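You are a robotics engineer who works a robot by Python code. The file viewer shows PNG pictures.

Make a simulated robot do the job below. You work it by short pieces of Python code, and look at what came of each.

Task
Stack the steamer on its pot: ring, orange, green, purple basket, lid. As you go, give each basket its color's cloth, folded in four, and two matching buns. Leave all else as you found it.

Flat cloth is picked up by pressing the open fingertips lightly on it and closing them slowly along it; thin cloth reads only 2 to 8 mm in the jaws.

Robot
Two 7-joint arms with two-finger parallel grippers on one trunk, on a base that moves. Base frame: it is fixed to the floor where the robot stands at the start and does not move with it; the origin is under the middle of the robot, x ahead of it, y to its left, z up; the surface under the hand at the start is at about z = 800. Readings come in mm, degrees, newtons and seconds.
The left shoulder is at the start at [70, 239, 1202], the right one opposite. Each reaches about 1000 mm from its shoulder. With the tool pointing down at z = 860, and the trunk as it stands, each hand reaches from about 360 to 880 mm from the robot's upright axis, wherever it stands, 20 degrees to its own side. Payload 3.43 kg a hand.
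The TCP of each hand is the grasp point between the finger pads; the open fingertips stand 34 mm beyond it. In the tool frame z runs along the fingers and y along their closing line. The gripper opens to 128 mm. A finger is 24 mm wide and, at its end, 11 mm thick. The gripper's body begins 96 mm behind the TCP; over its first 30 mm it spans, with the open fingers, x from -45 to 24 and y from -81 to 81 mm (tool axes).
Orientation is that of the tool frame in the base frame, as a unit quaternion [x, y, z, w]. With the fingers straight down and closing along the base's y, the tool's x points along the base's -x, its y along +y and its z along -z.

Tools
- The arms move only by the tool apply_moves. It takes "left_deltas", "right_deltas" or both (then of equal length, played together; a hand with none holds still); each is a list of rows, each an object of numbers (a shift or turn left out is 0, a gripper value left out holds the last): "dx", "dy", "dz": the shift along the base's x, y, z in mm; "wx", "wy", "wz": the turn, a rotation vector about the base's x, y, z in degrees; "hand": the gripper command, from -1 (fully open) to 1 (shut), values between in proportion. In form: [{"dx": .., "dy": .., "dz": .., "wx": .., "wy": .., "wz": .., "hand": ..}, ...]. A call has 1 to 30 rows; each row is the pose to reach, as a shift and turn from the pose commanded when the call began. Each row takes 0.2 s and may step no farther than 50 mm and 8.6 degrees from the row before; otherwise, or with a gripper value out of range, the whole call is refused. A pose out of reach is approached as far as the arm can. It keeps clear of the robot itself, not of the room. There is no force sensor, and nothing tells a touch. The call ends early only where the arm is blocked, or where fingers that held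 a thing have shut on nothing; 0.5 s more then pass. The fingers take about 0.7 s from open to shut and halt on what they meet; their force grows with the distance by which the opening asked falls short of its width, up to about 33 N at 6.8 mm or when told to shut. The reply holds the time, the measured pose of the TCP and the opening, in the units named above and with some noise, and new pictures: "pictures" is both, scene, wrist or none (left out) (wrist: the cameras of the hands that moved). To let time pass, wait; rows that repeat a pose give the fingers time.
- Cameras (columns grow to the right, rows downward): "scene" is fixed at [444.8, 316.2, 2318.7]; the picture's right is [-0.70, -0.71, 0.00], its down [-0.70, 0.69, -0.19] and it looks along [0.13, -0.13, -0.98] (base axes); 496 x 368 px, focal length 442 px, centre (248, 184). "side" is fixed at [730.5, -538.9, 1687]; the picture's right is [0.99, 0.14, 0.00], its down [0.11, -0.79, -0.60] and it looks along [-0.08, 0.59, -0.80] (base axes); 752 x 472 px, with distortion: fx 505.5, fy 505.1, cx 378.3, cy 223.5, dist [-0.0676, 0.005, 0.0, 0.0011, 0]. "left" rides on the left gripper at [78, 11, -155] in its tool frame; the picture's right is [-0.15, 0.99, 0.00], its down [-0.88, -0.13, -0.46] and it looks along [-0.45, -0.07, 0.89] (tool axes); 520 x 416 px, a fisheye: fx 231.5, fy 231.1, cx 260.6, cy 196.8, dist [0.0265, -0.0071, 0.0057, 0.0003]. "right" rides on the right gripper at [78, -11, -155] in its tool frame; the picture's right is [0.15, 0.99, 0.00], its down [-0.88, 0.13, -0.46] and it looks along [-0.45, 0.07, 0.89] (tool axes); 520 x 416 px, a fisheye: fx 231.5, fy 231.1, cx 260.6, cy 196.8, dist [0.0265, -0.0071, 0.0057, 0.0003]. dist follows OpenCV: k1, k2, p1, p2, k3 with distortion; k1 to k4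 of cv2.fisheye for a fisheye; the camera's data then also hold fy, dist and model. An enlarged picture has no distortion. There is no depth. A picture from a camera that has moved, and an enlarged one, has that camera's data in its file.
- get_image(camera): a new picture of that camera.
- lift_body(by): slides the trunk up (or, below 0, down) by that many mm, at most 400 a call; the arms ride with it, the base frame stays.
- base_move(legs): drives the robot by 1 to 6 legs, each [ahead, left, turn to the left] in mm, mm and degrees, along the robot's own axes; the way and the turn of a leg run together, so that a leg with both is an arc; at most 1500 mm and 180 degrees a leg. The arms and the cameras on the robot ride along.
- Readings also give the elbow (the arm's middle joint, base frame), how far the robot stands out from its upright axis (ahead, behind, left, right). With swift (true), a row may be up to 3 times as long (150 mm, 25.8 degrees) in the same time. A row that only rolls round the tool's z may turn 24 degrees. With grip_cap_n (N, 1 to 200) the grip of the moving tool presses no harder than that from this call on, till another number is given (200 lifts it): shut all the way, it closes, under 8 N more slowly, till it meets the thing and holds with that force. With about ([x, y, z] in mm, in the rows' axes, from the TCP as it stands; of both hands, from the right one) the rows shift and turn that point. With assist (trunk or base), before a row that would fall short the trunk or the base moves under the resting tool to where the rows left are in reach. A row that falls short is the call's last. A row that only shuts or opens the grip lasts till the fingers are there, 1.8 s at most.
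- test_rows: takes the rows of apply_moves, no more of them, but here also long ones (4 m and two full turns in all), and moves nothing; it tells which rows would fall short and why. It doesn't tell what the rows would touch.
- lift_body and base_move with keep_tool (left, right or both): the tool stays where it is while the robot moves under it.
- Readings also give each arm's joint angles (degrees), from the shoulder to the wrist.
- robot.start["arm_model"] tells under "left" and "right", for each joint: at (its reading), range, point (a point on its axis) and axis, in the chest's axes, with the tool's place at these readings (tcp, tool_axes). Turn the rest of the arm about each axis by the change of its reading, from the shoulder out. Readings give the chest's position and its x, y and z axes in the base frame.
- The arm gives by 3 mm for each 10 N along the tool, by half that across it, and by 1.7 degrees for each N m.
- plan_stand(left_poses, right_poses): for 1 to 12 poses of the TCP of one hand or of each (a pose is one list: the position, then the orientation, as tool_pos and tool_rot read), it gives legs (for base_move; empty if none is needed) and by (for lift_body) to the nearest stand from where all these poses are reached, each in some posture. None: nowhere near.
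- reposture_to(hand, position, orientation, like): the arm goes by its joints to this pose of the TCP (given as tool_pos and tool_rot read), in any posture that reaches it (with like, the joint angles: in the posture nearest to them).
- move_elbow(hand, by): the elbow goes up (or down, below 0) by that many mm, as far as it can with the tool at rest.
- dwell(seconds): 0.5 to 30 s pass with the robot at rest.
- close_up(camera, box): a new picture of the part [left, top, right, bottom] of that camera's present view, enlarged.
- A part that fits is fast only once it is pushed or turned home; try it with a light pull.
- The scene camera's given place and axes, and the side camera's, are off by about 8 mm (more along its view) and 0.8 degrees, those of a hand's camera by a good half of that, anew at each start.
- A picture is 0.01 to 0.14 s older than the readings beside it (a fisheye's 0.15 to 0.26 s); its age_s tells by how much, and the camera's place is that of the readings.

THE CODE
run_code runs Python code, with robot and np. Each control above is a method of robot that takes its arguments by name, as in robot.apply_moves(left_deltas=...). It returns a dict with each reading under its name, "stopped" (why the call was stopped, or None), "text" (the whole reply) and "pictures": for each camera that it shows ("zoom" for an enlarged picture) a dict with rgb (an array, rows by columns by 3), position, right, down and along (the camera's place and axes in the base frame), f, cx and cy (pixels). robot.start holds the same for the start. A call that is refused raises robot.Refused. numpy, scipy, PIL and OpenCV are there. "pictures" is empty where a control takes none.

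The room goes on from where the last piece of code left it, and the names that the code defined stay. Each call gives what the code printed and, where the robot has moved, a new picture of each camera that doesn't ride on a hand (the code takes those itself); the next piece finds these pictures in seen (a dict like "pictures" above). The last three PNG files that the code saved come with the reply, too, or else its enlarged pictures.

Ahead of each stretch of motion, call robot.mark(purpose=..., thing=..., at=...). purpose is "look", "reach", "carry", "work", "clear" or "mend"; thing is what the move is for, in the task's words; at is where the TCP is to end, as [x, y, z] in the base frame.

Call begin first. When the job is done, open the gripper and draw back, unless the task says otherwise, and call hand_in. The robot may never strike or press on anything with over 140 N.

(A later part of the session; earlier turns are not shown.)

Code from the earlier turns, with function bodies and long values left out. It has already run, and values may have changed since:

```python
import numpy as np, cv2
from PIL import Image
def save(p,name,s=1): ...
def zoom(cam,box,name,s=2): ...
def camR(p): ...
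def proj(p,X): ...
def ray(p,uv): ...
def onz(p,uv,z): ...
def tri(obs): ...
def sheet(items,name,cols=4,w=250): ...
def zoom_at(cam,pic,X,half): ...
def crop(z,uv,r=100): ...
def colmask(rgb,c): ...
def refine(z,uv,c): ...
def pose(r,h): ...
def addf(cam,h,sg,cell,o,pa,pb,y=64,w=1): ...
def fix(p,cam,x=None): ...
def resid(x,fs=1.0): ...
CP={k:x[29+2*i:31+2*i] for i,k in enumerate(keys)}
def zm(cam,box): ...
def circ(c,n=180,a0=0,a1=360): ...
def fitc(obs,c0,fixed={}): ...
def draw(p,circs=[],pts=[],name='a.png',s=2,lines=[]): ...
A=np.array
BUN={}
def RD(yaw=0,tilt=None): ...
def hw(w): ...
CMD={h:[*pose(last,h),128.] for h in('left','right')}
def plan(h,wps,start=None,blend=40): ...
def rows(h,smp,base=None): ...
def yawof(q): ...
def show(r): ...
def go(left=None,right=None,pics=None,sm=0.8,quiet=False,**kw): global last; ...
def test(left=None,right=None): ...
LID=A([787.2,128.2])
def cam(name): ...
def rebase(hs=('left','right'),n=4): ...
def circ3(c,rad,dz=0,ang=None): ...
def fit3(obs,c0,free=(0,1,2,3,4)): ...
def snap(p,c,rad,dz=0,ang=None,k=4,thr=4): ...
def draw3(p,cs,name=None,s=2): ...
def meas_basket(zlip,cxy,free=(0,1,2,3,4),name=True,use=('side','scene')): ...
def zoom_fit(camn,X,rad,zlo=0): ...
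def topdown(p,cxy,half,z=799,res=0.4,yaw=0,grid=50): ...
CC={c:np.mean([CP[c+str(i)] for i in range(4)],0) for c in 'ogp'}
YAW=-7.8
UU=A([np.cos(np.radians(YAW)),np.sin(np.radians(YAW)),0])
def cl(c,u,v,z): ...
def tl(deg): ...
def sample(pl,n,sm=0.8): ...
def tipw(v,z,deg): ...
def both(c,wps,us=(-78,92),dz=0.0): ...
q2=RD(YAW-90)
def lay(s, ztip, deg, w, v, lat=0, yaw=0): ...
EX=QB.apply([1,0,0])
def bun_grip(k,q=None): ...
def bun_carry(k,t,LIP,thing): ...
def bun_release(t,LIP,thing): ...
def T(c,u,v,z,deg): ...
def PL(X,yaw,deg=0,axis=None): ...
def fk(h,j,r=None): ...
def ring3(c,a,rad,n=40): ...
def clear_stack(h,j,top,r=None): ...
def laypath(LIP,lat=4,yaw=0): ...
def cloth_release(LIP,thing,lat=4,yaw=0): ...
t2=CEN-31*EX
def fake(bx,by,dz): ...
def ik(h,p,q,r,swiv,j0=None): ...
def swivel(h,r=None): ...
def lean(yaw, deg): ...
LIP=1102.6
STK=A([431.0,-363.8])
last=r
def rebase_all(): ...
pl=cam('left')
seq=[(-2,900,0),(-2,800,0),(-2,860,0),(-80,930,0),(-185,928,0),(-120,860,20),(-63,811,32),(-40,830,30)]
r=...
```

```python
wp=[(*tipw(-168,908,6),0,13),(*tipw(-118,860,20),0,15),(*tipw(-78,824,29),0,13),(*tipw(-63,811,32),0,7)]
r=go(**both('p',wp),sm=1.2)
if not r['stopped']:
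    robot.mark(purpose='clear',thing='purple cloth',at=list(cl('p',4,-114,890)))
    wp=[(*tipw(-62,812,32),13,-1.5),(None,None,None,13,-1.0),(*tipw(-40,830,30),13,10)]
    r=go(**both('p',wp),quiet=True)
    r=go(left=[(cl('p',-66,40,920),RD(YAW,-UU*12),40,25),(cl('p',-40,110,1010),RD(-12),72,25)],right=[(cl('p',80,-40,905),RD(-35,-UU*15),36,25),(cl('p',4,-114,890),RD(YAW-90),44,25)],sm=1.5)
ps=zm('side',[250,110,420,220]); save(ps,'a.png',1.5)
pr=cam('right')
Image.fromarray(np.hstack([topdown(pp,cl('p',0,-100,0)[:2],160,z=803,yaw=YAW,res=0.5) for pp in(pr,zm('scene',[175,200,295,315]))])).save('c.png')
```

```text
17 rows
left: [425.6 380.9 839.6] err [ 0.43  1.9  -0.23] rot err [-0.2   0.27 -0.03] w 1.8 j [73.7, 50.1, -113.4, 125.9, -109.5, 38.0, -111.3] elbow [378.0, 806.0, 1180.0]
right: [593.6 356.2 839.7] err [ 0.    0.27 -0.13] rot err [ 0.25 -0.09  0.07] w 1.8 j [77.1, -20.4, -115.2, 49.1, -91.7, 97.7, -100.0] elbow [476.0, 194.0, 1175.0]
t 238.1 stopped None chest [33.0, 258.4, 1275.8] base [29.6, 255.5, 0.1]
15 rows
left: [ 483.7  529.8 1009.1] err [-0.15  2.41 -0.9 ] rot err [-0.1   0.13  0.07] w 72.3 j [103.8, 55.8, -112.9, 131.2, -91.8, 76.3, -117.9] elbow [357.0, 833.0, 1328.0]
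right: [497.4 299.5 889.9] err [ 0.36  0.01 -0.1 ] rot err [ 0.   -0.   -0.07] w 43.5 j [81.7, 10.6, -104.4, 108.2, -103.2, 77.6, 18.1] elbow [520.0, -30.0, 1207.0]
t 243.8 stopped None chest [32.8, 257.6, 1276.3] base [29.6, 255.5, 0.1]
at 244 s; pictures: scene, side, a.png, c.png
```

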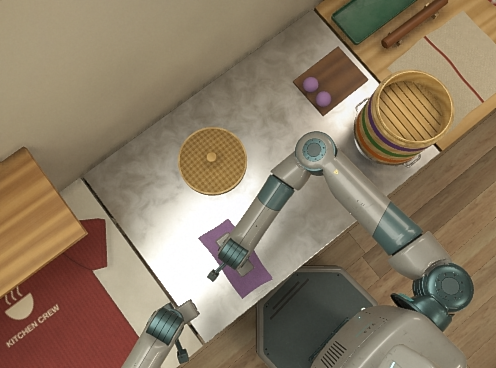

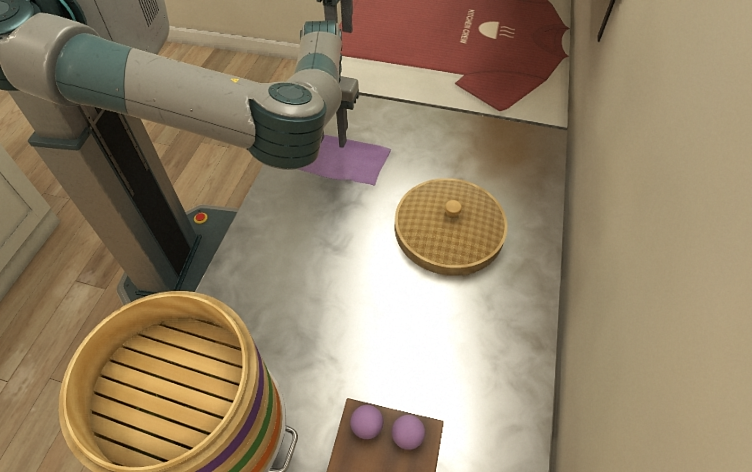

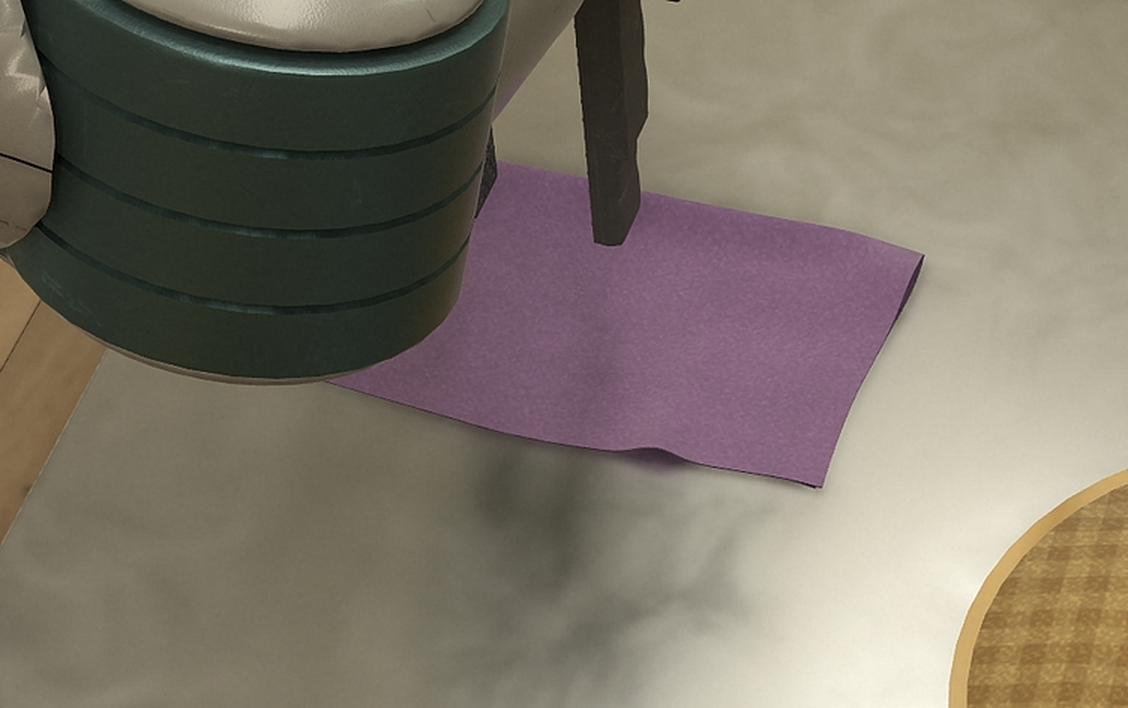

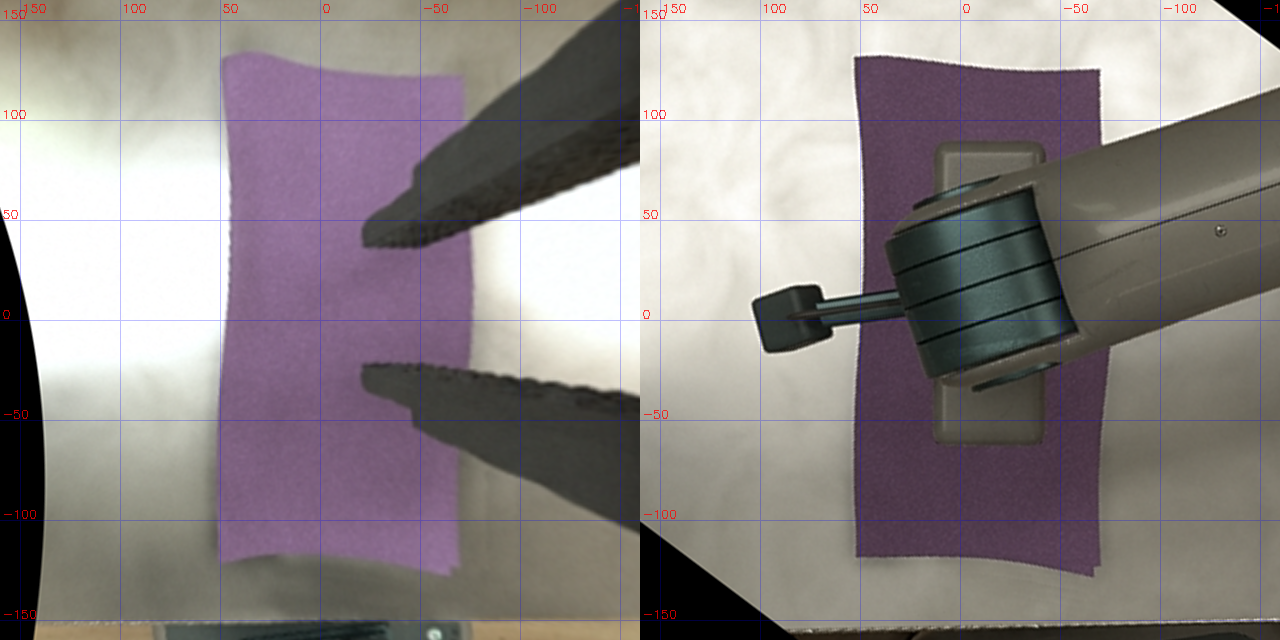

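```python
robot.mark(purpose='work',thing='purple cloth',at=list(cl('p',4,-113,836)))
r=go(right=[(cl('p',4,-113,846),q2,44,18),(cl('p',4,-113,834),q2,44,5),(None,None,44,-1),(None,None,0,-8),(None,None,0,-1)])
save(zm('right',[130,70,390,278]),'b.png',2)
save(zm('side',[250,110,420,220]),'a.png',1.5)
```

```text
16 rows
left: [ 484.   529.8 1009.3] err [ 0.15  2.41 -0.7 ] rot err [-0.1   0.13  0.07] w 72.3 j [105.1, 55.5, -114.3, 131.1, -91.4, 75.5, -118.0] elbow [358.0, 832.0, 1332.0]
right: [497.3 301.  836.5] err [0.12 0.52 2.5 ] rot err [0.1  0.24 0.26] w 5.1 j [77.7, 9.6, -107.8, 104.2, -107.2, 74.0, 16.7] elbow [514.0, -23.0, 1175.0]
t 247.8 stopped None chest [32.4, 257.6, 1275.4] base [29.6, 255.5, 0.1]
at 248 s; pictures: scene, side, b.png, a.png
```

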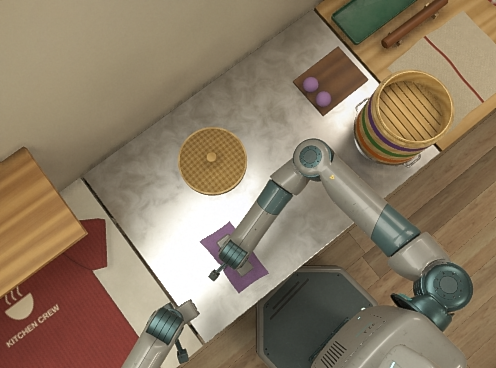

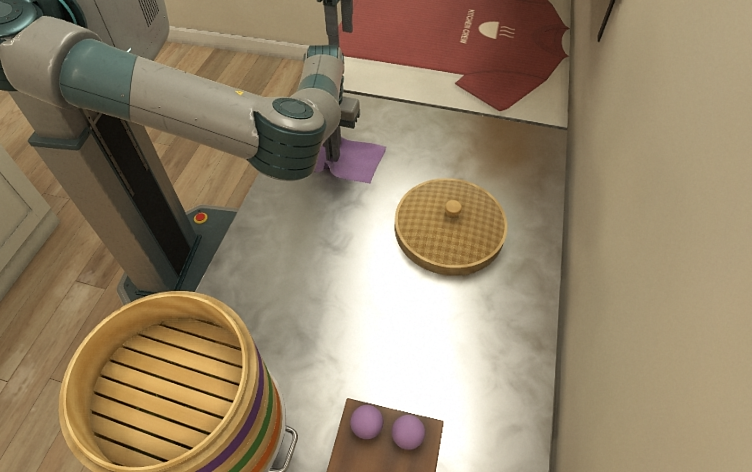

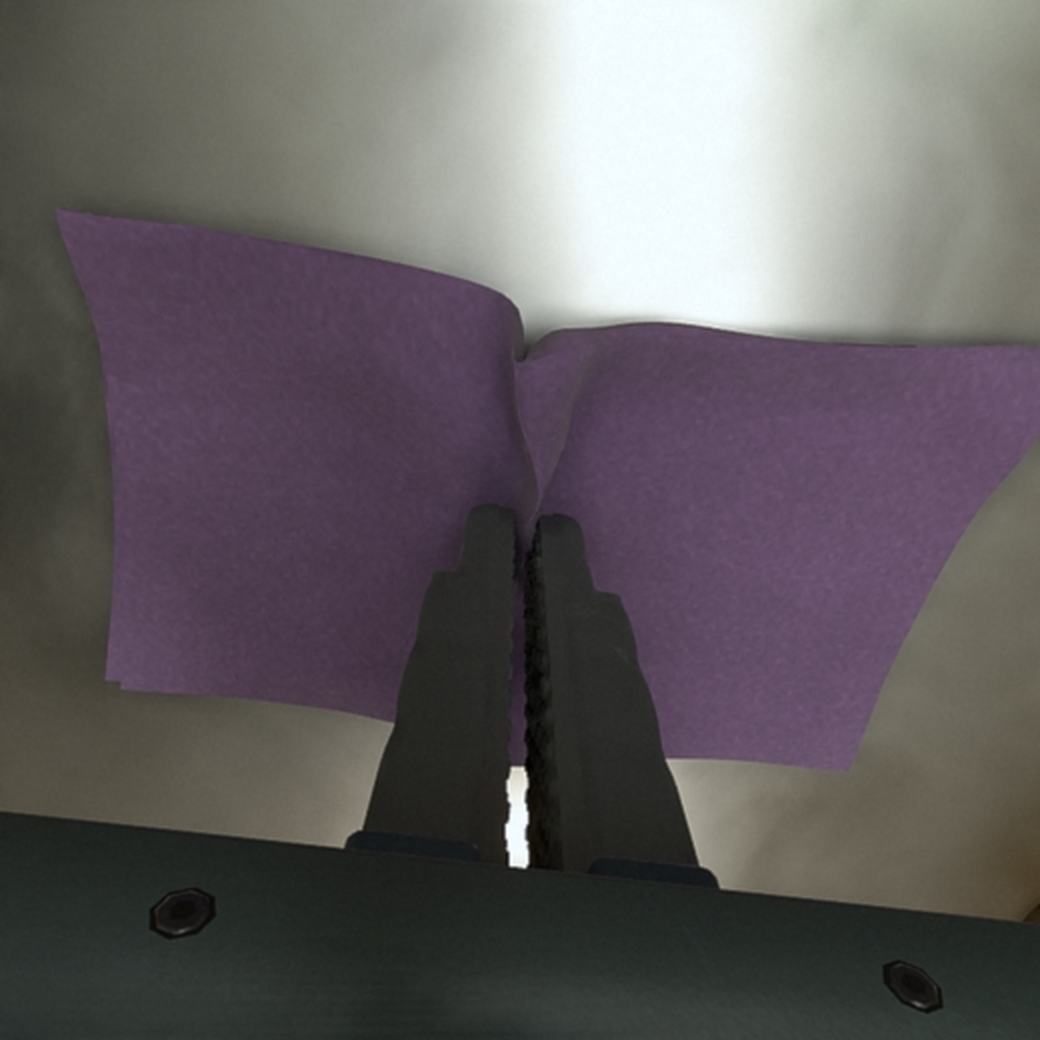

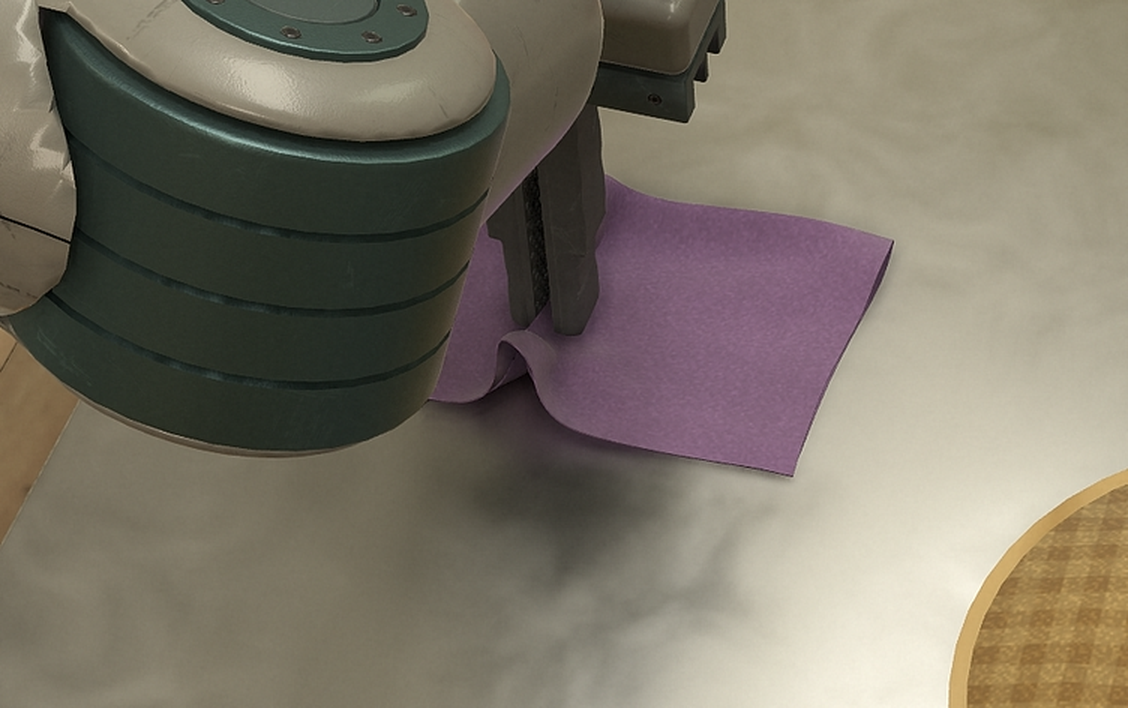

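```python
robot.mark(purpose='carry',thing='purple cloth',at=list(laypath(LIP)[-1][0]))
wp=[(cl('p',4,-113,860),q2,0,10),(cl('p',4,-113,975),q2,0,17),((500,325,1203),RD(-8),0,22)]
r=go(right=wp,sm=1.3)
p=A(last['right_tool_pos'])
save(zm('right',[130,70,390,278]),'b.png',1.5)
save(zoom_fit('side',p-[0,0,30],110,130),'a.png',1.5)
```

```text
23 rows
left: [ 484.1  529.6 1009.3] err [ 0.25  2.21 -0.7 ] rot err [-0.1   0.13  0.07] w 72.3 j [104.5, 55.4, -114.7, 131.1, -92.2, 75.1, -117.8] elbow [359.0, 832.0, 1335.0]
right: [ 500.   325.6 1203.3] err [0.  0.6 0.3] rot err [ 0.    0.   -0.02] w 2.1 j [103.2, 7.9, -79.8, 104.3, -74.4, 98.1, -73.1] elbow [514.0, -9.0, 1385.0]
t 253.2 stopped None chest [32.8, 257.7, 1281.2] base [29.6, 255.5, 0.1]
at 254 s; pictures: scene, side, b.png, a.png
```

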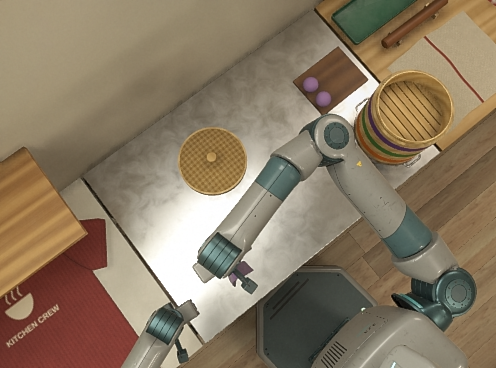

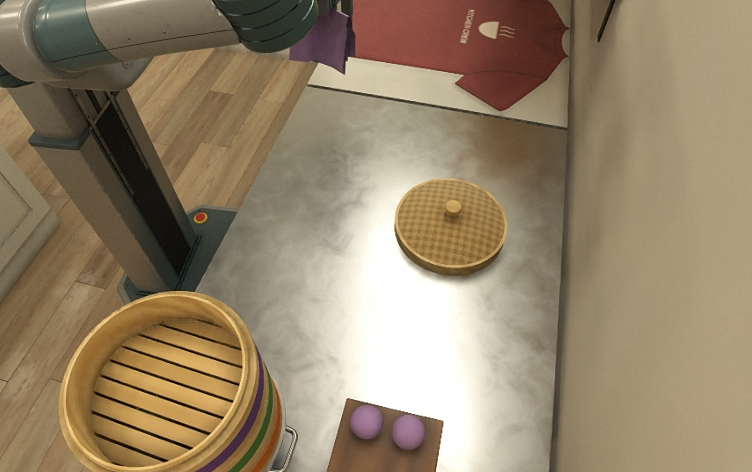

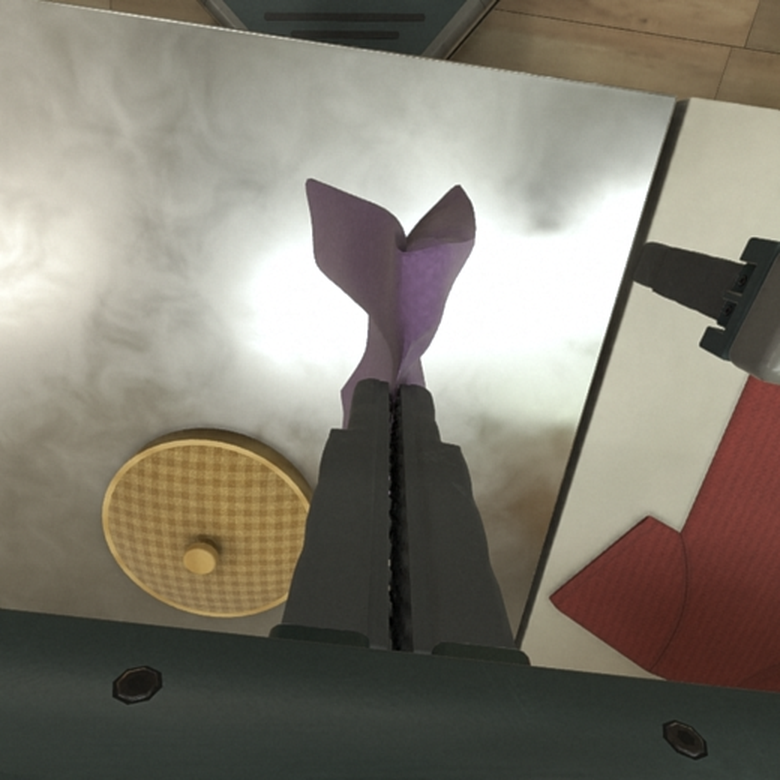

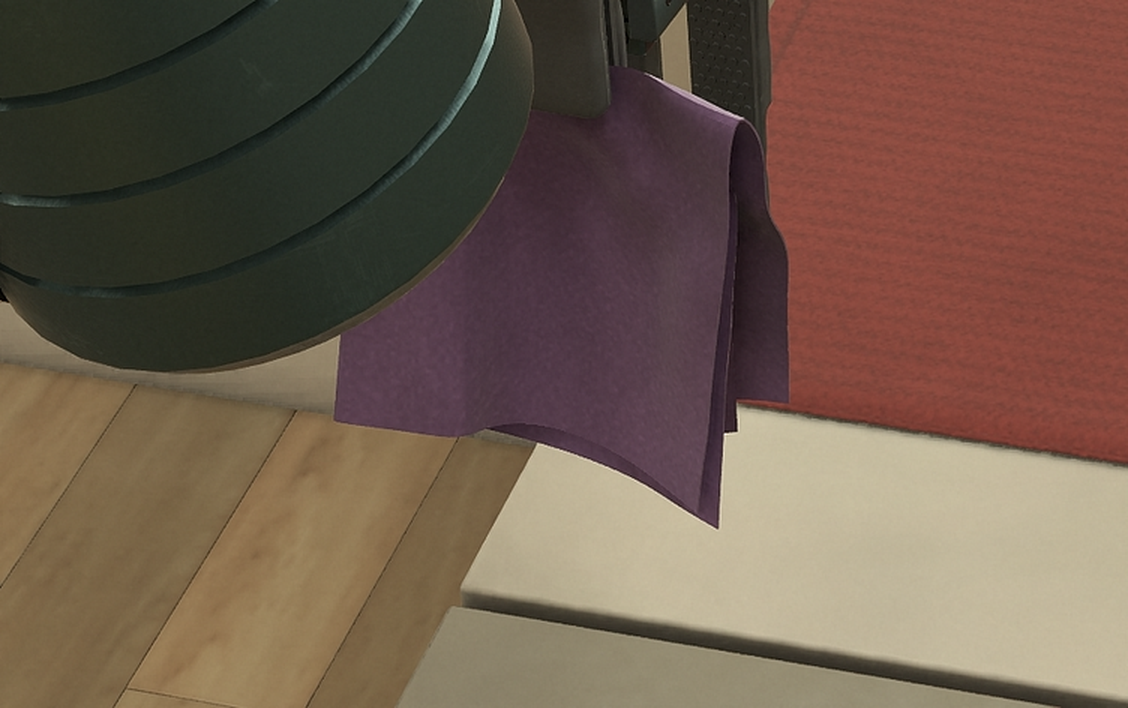

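```python
save(zm('side',[300,0,385,80]),'a.png',1.5)
pl=cam('left'); save(pl,'b.png',2)
save(zm('scene',[215,245,270,300]),'c.png',1.5)
```

```text
at 254 s; pictures: a.png, b.png, c.png
```

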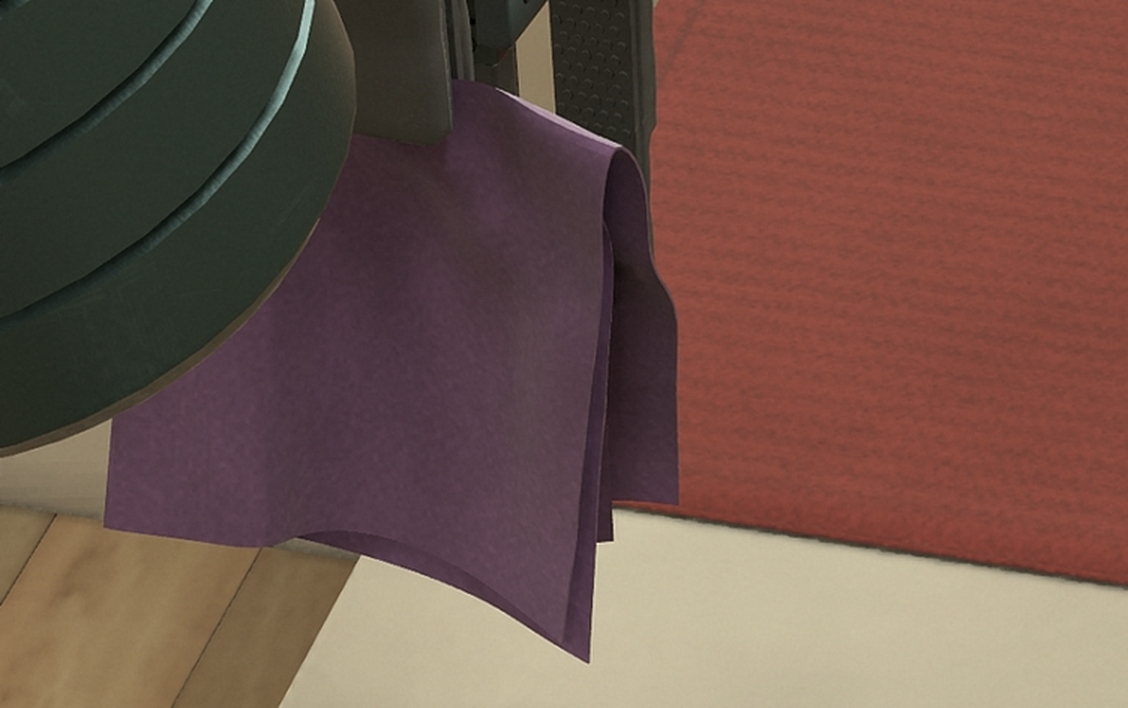

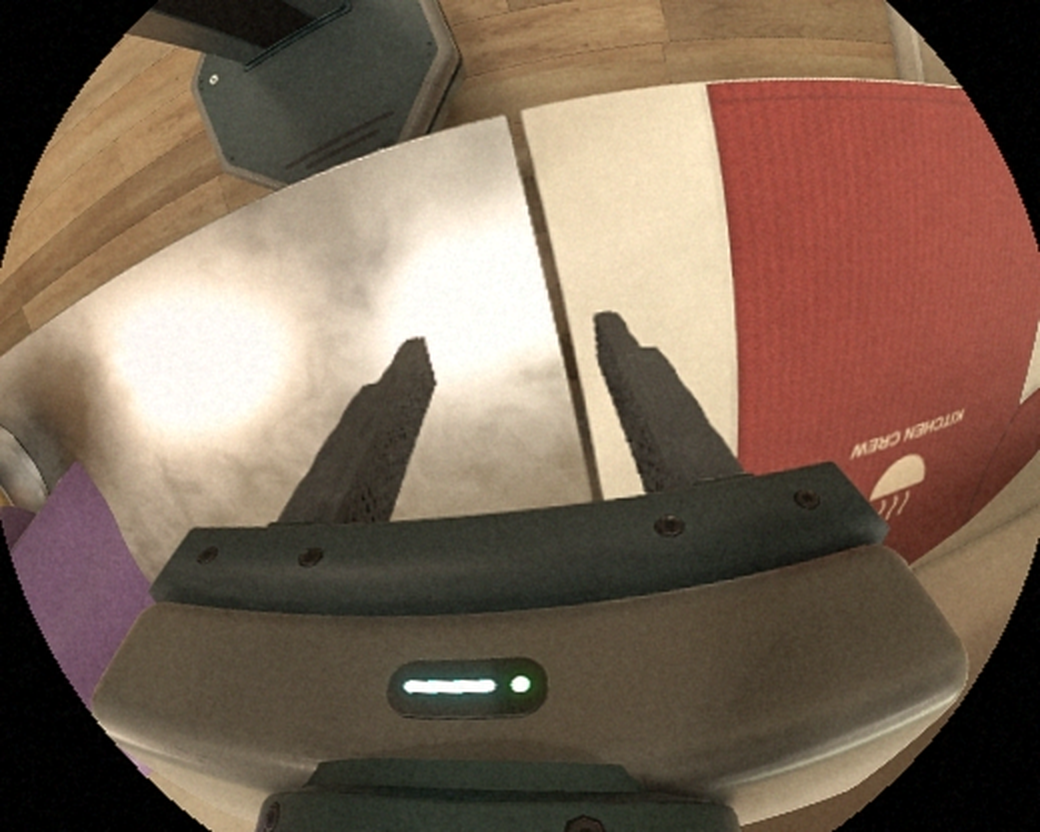

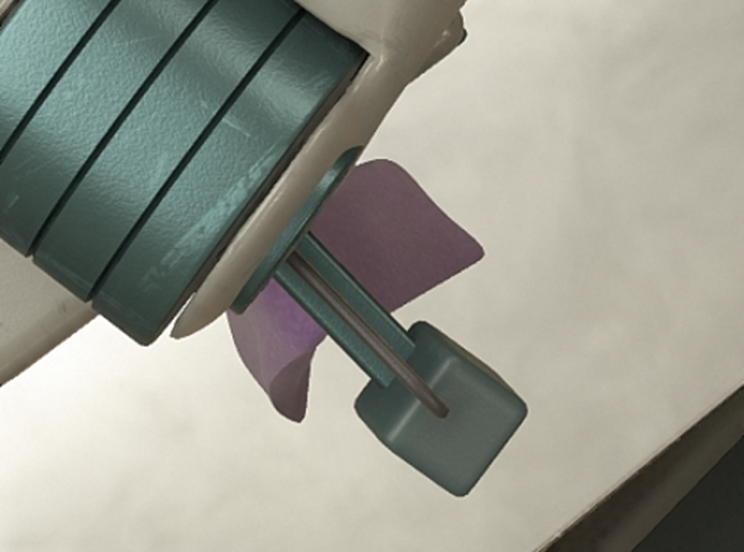

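```python
r=robot.base_move(legs=[[-58,-455,0]]); last=r; rebase_all(); show(r)
p=A(last['right_tool_pos'])
save(zm('right',[130,70,390,278]),'b.png',1.5)
save(zoom_fit('side',p-[0,0,30],100,130),'a.png',1.5)
pr=cam('right'); draw3(pr,[(np.r_[STK,LIP,0,0],104.6,0),(np.r_[STK,LIP,0,0],118.8,-11.2),(np.r_[LID,828.8,0,0],118.8,0)],'c.png',2)
```

```text
left: [ 427.2   76.7 1009.1] err [0. 0. 0.] rot err [0. 0. 0.] w 72.3 j [104.5, 55.4, -114.7, 131.1, -92.2, 75.1, -117.8] elbow [304.0, 379.0, 1335.0]
right: [ 441.8 -127.5 1202.9] err [0. 0. 0.] rot err [0. 0. 0.] w 2.1 j [103.2, 7.9, -79.8, 104.3, -74.5, 98.1, -73.1] elbow [454.0, -463.0, 1385.0]
t 257.8 stopped None chest [-25.8, -192.7, 1281.2] base [-31.5, -195.0, -0.3]
at 260 s; pictures: scene, side, b.png, a.png, c.png
```

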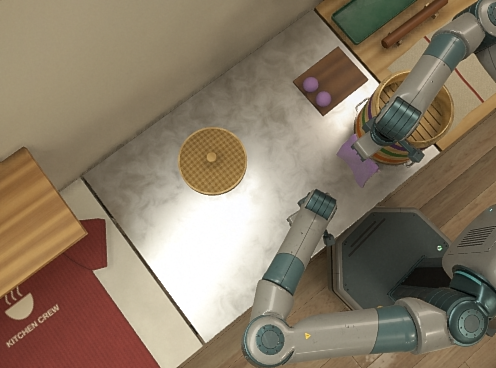

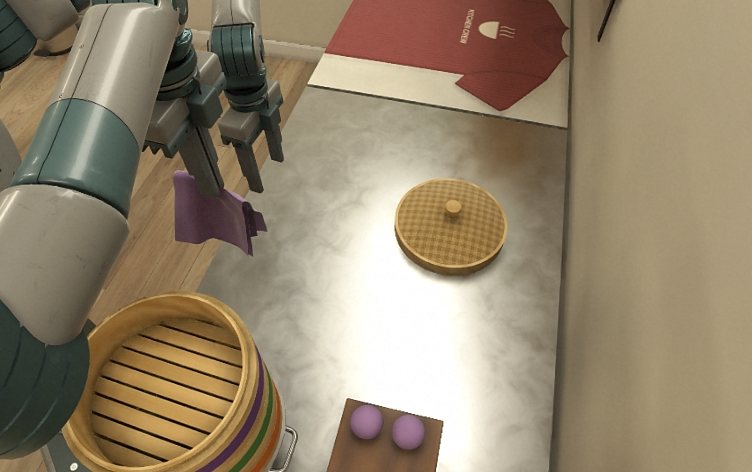

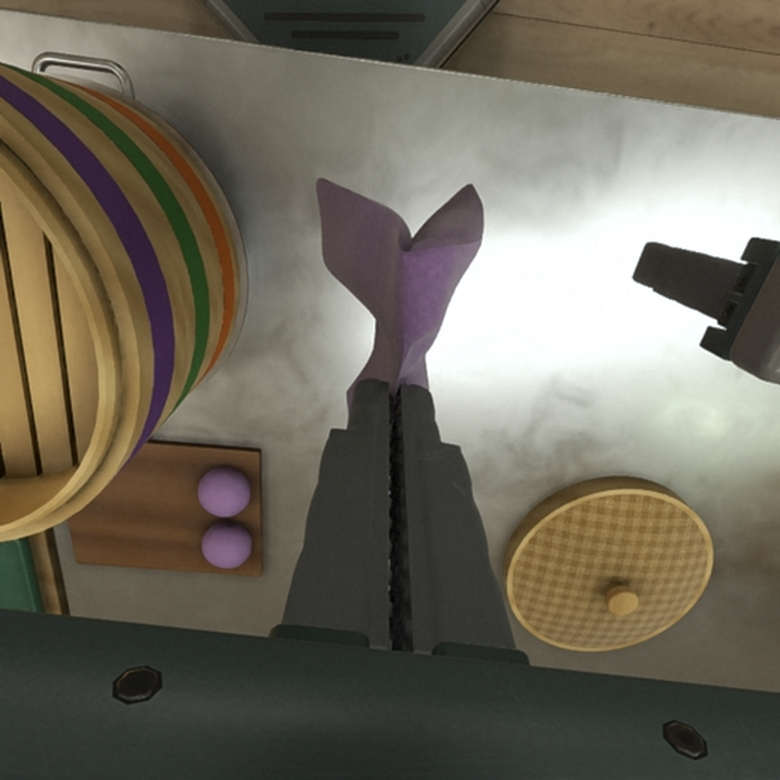

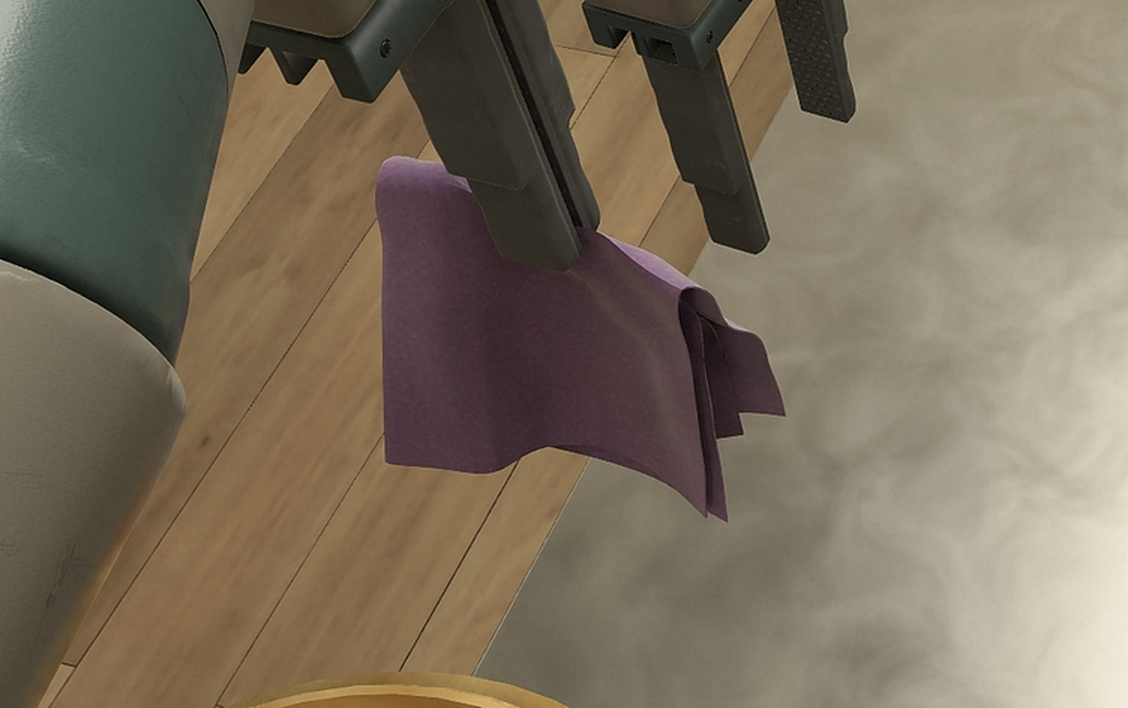

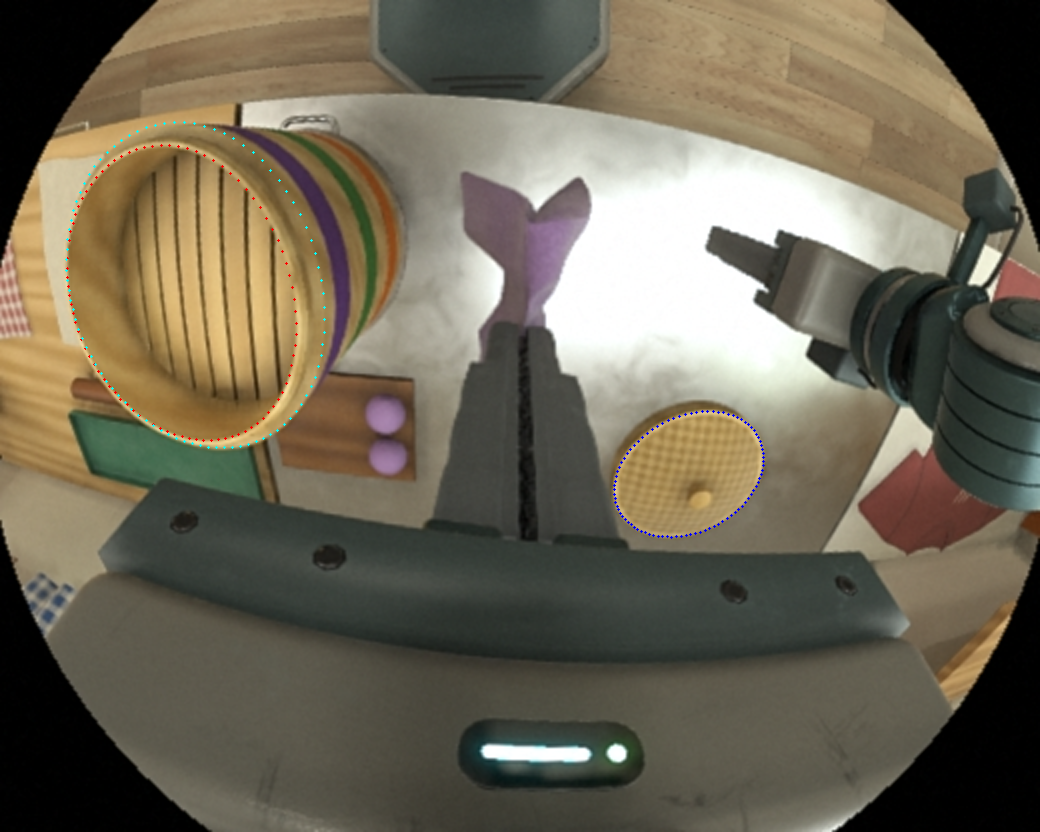

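```python
test(right=[(w[0],w[1]) for w in laypath(LIP)])
r=go(right=laypath(LIP),sm=1.3)
pc=zoom_fit('scene',np.r_[STK,LIP],125,60); save(pc,'a.png',2)
pr=cam('right'); save(pr,'b.png',1.5)
ps=zoom_fit('side',np.r_[STK,LIP],125,60); save(ps,'c.png',1.5)
```

```text
every row is in reach
27 rows
left: [ 427.    74.9 1009.6] err [-0.2 -1.8  0.5] rot err [ 0.11 -0.01 -0.  ] w 72.3 j [104.5, 55.4, -114.7, 131.0, -92.2, 75.1, -118.0] elbow [304.0, 379.0, 1335.0]
right: [ 434.4 -426.5 1084.5] err [-0.6  -0.87 -0.16] rot err [-0.35 -0.14  0.09] w 2.1 j [80.1, 63.7, -73.8, 128.2, -78.7, 77.0, -116.8] elbow [253.0, -806.0, 1253.0]
t 266.4 stopped None chest [-26.7, -195.3, 1281.0] base [-31.5, -194.9, -0.3]
at 266 s; pictures: scene, side, a.png, b.png, c.png
```

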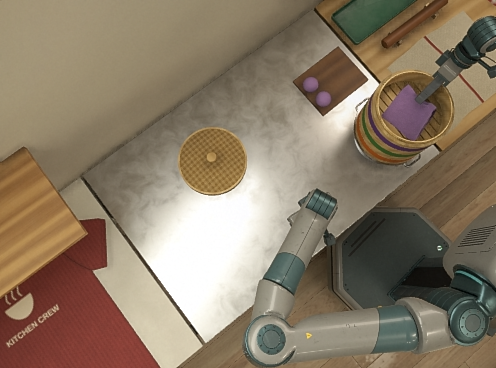

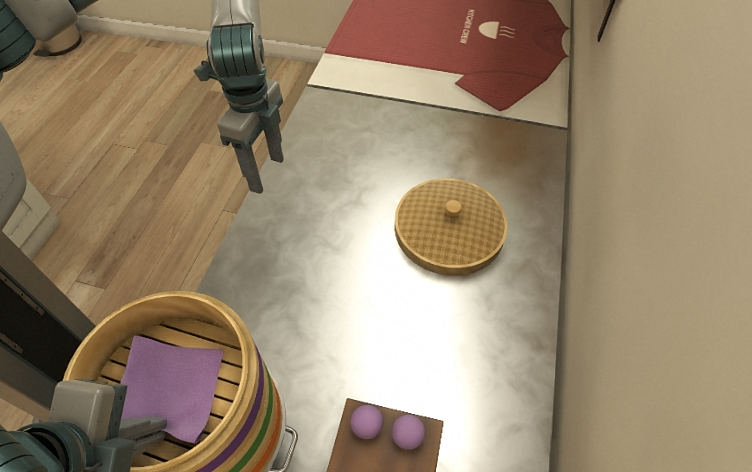

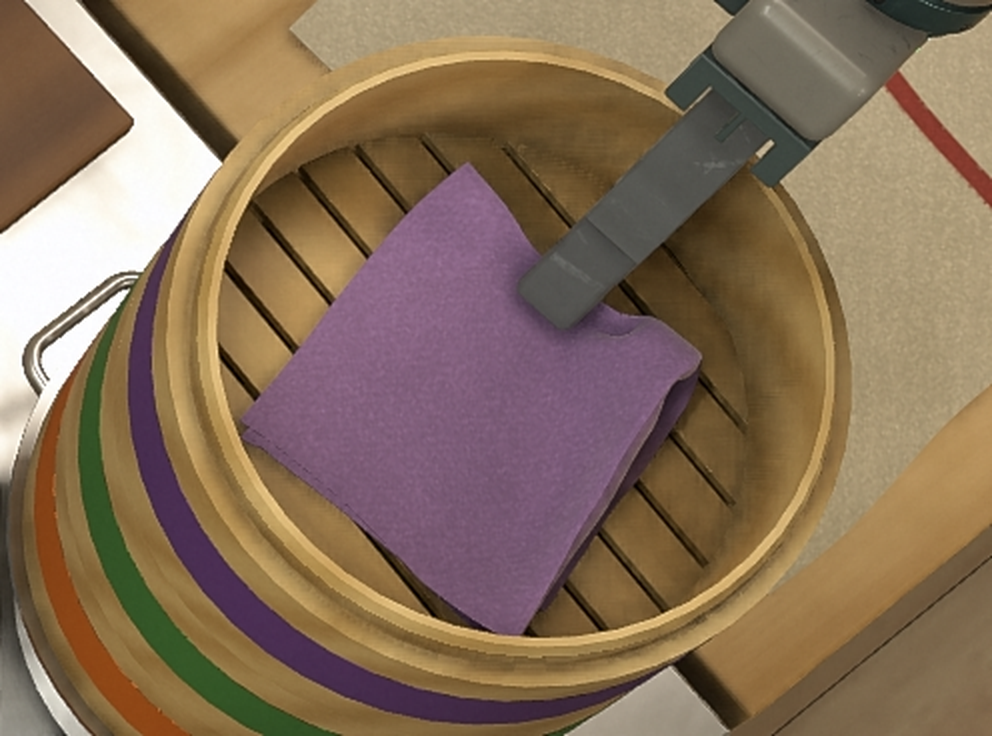

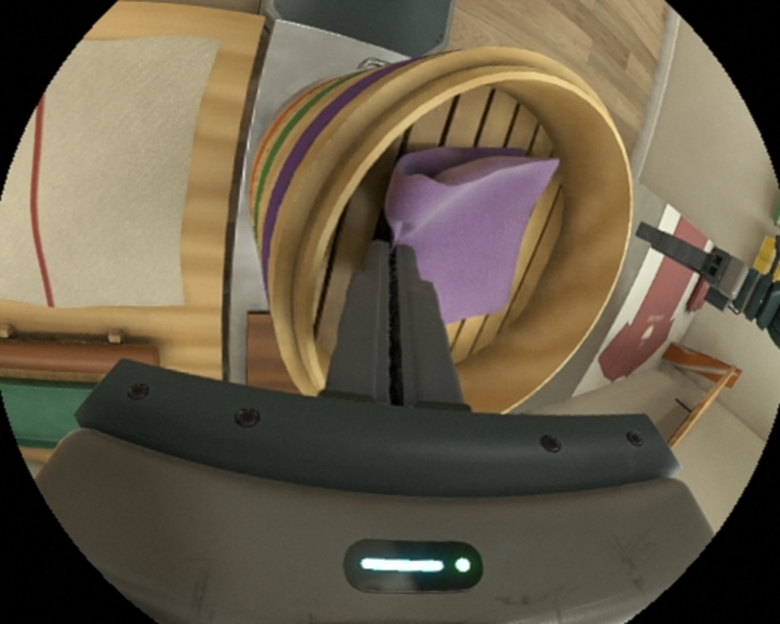

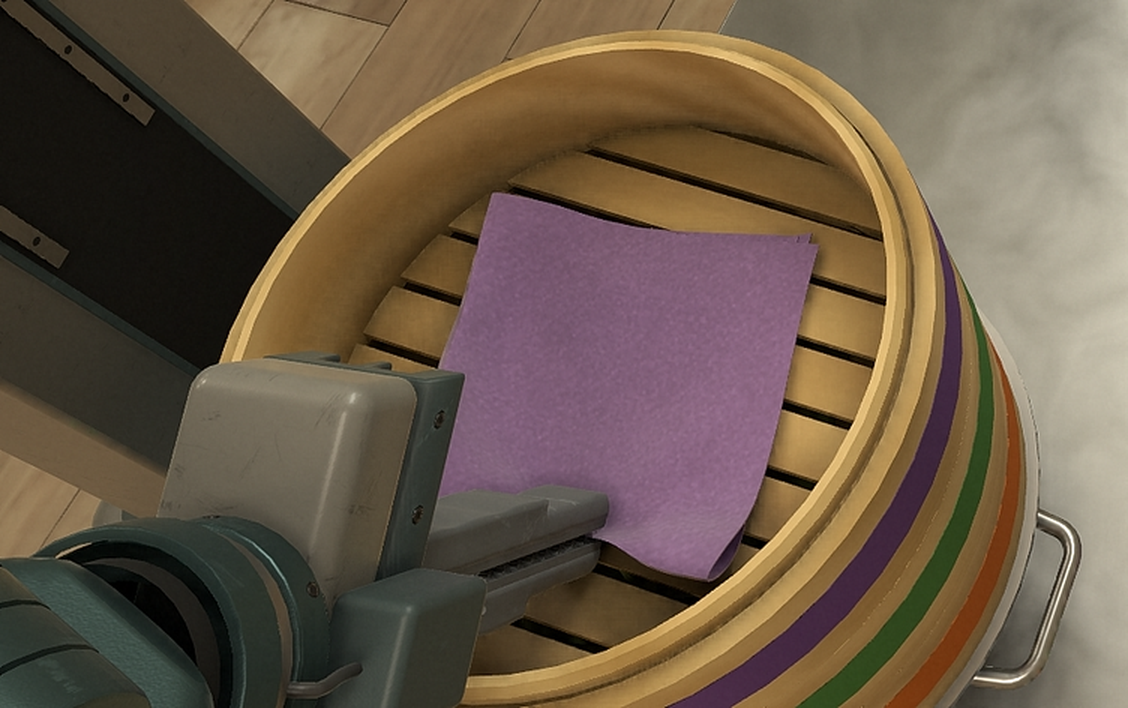

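```python
cloth_release(LIP,'purple cloth')
def at_bun(X,q,dz=0,off=22.5): return A(X,float)+[0,0,dz]-q.apply([0,0,off])
QL1=lean(-27,12); QL2=lean(-27,20)
test(left=[((640,-110,985),lean(-24,8)),(at_bun(BUN['p1'],QL1,100),QL1),(at_bun(BUN['p1'],QL1),QL1),(at_bun(BUN['p1'],QL1,300),QL1),(at_bun(np.r_[t2[:2],LIP+45],lean(-53,12)),lean(-53,12)),(at_bun(np.r_[t2[:2],LIP-38],lean(-53,12)),lean(-53,12)),(at_bun(np.r_[t2[:2],LIP+45],lean(-53,12)),lean(-53,12)),(at_bun(BUN['p2'],QL2,250),QL2),(at_bun(BUN['p2'],QL2),QL2)])
robot.mark(purpose='reach',thing='purple bun',at=list(at_bun(BUN['p1'],QL1)))
r=go(right=[((430,-490,1190),RD(0,A([8,0,0])),40,20),((400,-630,1200),RD(0),100,20)],
     left=[((640,-110,985),lean(-24,8),72,36),(at_bun(BUN['p1'],QL1,90)+[2,12,0],QL1,72,32),(at_bun(BUN['p1'],QL1,45),QL1,72,20)],sm=1.5)
print('clear',clear_stack('left',last['left_joint angles'],LIP))
pc=zoom_fit('scene',np.r_[STK,LIP],125,60); save(pc,'a.png',2)
pl=cam('left'); draw(pl,[np.r_[BUN[k],27.4] for k in('p1','p2')],name='b.png',s=1.5)
ps=zoom_fit('side',np.r_[STK,LIP],125,60); save(ps,'c.png',1.5)
```

```text
every row is in reach
18 rows
left: [ 668.7 -307.7  893.1] err [ 0.07 -2.72  0.09] rot err [-0.04  0.08 -0.1 ] w 72.3 j [84.8, -1.9, -108.2, 64.2, -95.4, 62.3, -137.1] elbow [464.0, -2.0, 1232.0]
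right: [ 399.4 -631.2 1199.8] err [-0.6 -1.2 -0.2] rot err [0.23 0.11 0.23] w 100.2 j [96.6, 76.0, -69.9, 122.1, -73.8, 111.2, -130.9] elbow [168.0, -843.0, 1308.0]
t 273.5 stopped None chest [-25.9, -197.9, 1281.0] base [-31.5, -194.9, -0.3]
clear 40.356639942904934
at 274 s; pictures: scene, side, a.png, b.png, c.png
```

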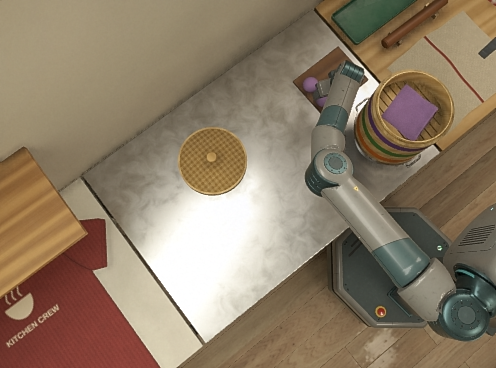

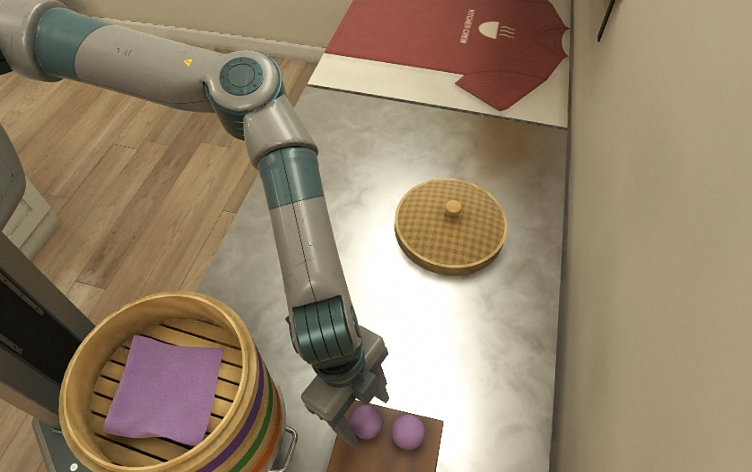

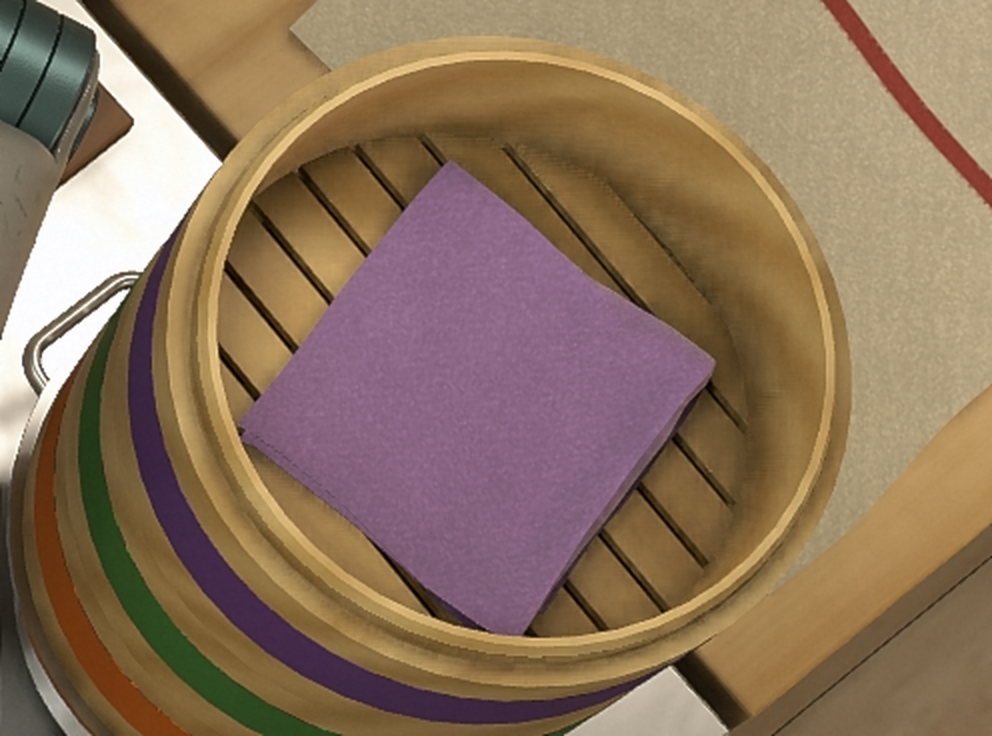

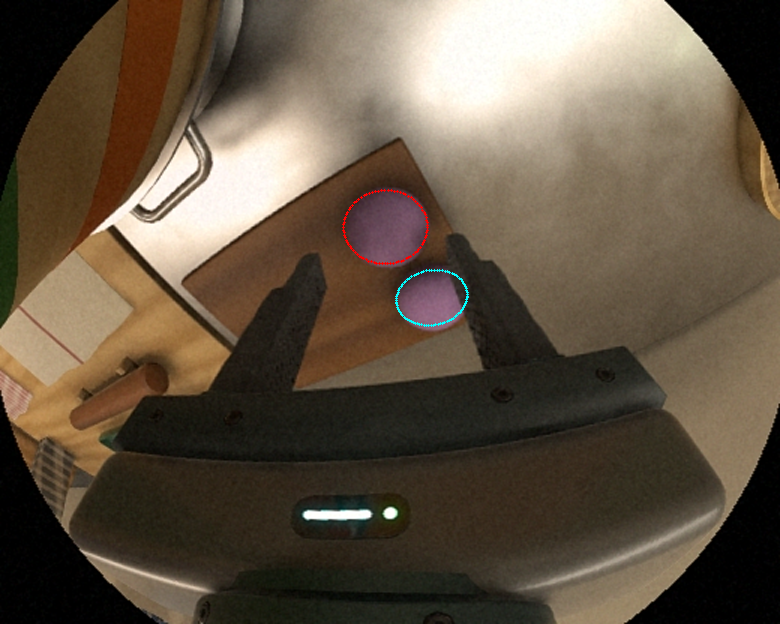

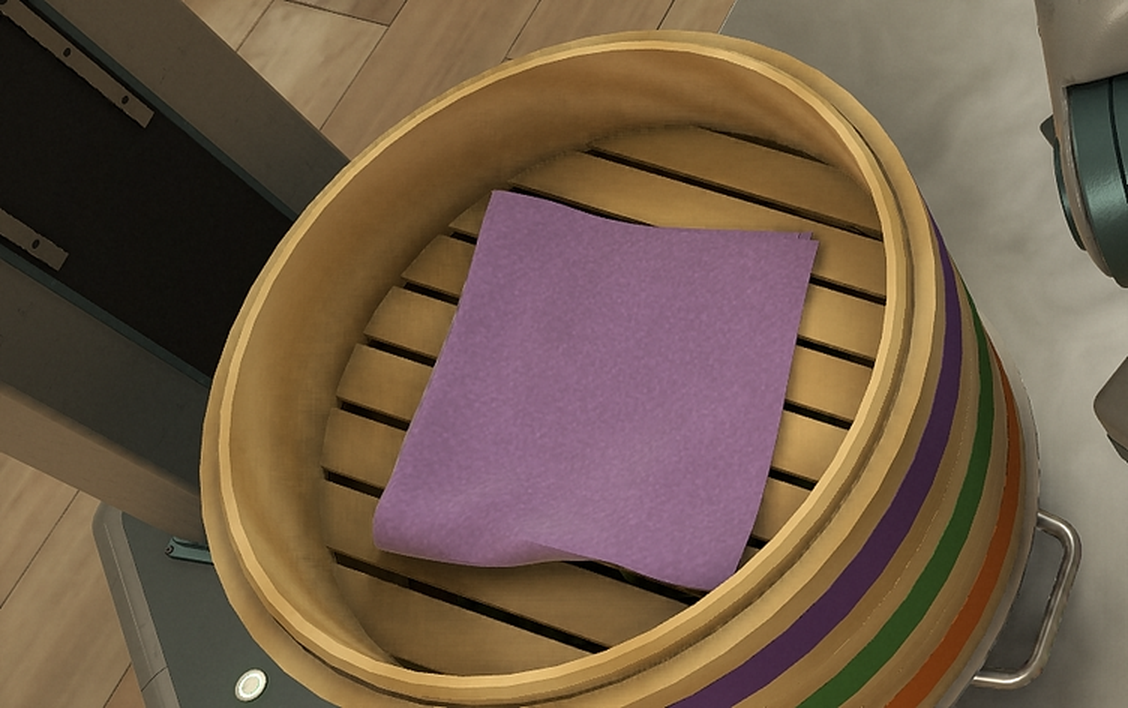

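```python
CMD['left'][0]=pose(last,'left')[0]
cs=onz(pc,A([(450,160),(715,360),(518,640),(242,425)])/2,LIP-54); print(cs.mean(0))
CEN=np.r_[cs.mean(0)[:2],0]; t1=CEN+31*EX; t2=CEN-31*EX
def lbun(k,q,t,deg):
    go(left=[(at_bun(BUN[k],q,20),q,72,16),(at_bun(BUN[k],q),q,72,10)],quiet=True)
    r=go(left=[(None,None,0,-0.3),(None,None,0,-2)],grip_cap_n=5,quiet=True); print('grip',r['left_gripper_width'],r['stopped'],'clear',clear_stack('left',last['left_joint angles'],LIP))
    if not 40<r['left_gripper_width']<62: return r
    qp=lean(-53,deg); X=np.r_[t[:2],LIP-38]; b=BUN[k]; d=(t-b)[:2]; d/=np.linalg.norm(d)
    robot.mark(purpose='carry',thing='purple bun',at=list(at_bun(X,qp)))
    return go(left=[(at_bun(b,q,32),q,0,16),(at_bun(np.r_[b[:2]+d*10,LIP+5],q),q,0,36),(at_bun(np.r_[STK-d*175,LIP+45],qp),lean(-36,deg),0,34),(at_bun(np.r_[t[:2]-d*15,LIP+42],qp),qp,0,32),(at_bun(X,qp,34),qp,0,20),(at_bun(X,qp),qp,0,10)],sm=1.3)
r=lbun('p1',QL1,t2,12)
save(cam('left'),'b.png',1.5); save(zoom_fit('side',np.r_[STK,LIP],125,60),'c.png',1.2)
```

```text
[ 427.55 -369.26 1048.6 ]
grip 48.0 None clear 37.54685121616728
24 rows
left: [ 443.4 -388.3 1087. ] err [-0.07  1.92  0.39] rot err [ 0.2  -0.03 -0.01] w 48.0 j [103.9, -3.6, -97.8, 101.5, -87.9, 71.5, -127.3] elbow [454.0, -17.0, 1378.0]
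right: [ 399.3 -631.  1199.9] err [-0.7 -1.  -0.1] rot err [0.23 0.11 0.23] w 100.2 j [96.1, 75.8, -69.2, 122.0, -73.8, 111.4, -130.8] elbow [169.0, -843.0, 1307.1]
t 284.3 stopped None chest [-26.5, -198.1, 1280.3] base [-31.5, -194.9, -0.3]
at 284 s; pictures: scene, side, b.png, c.png
```

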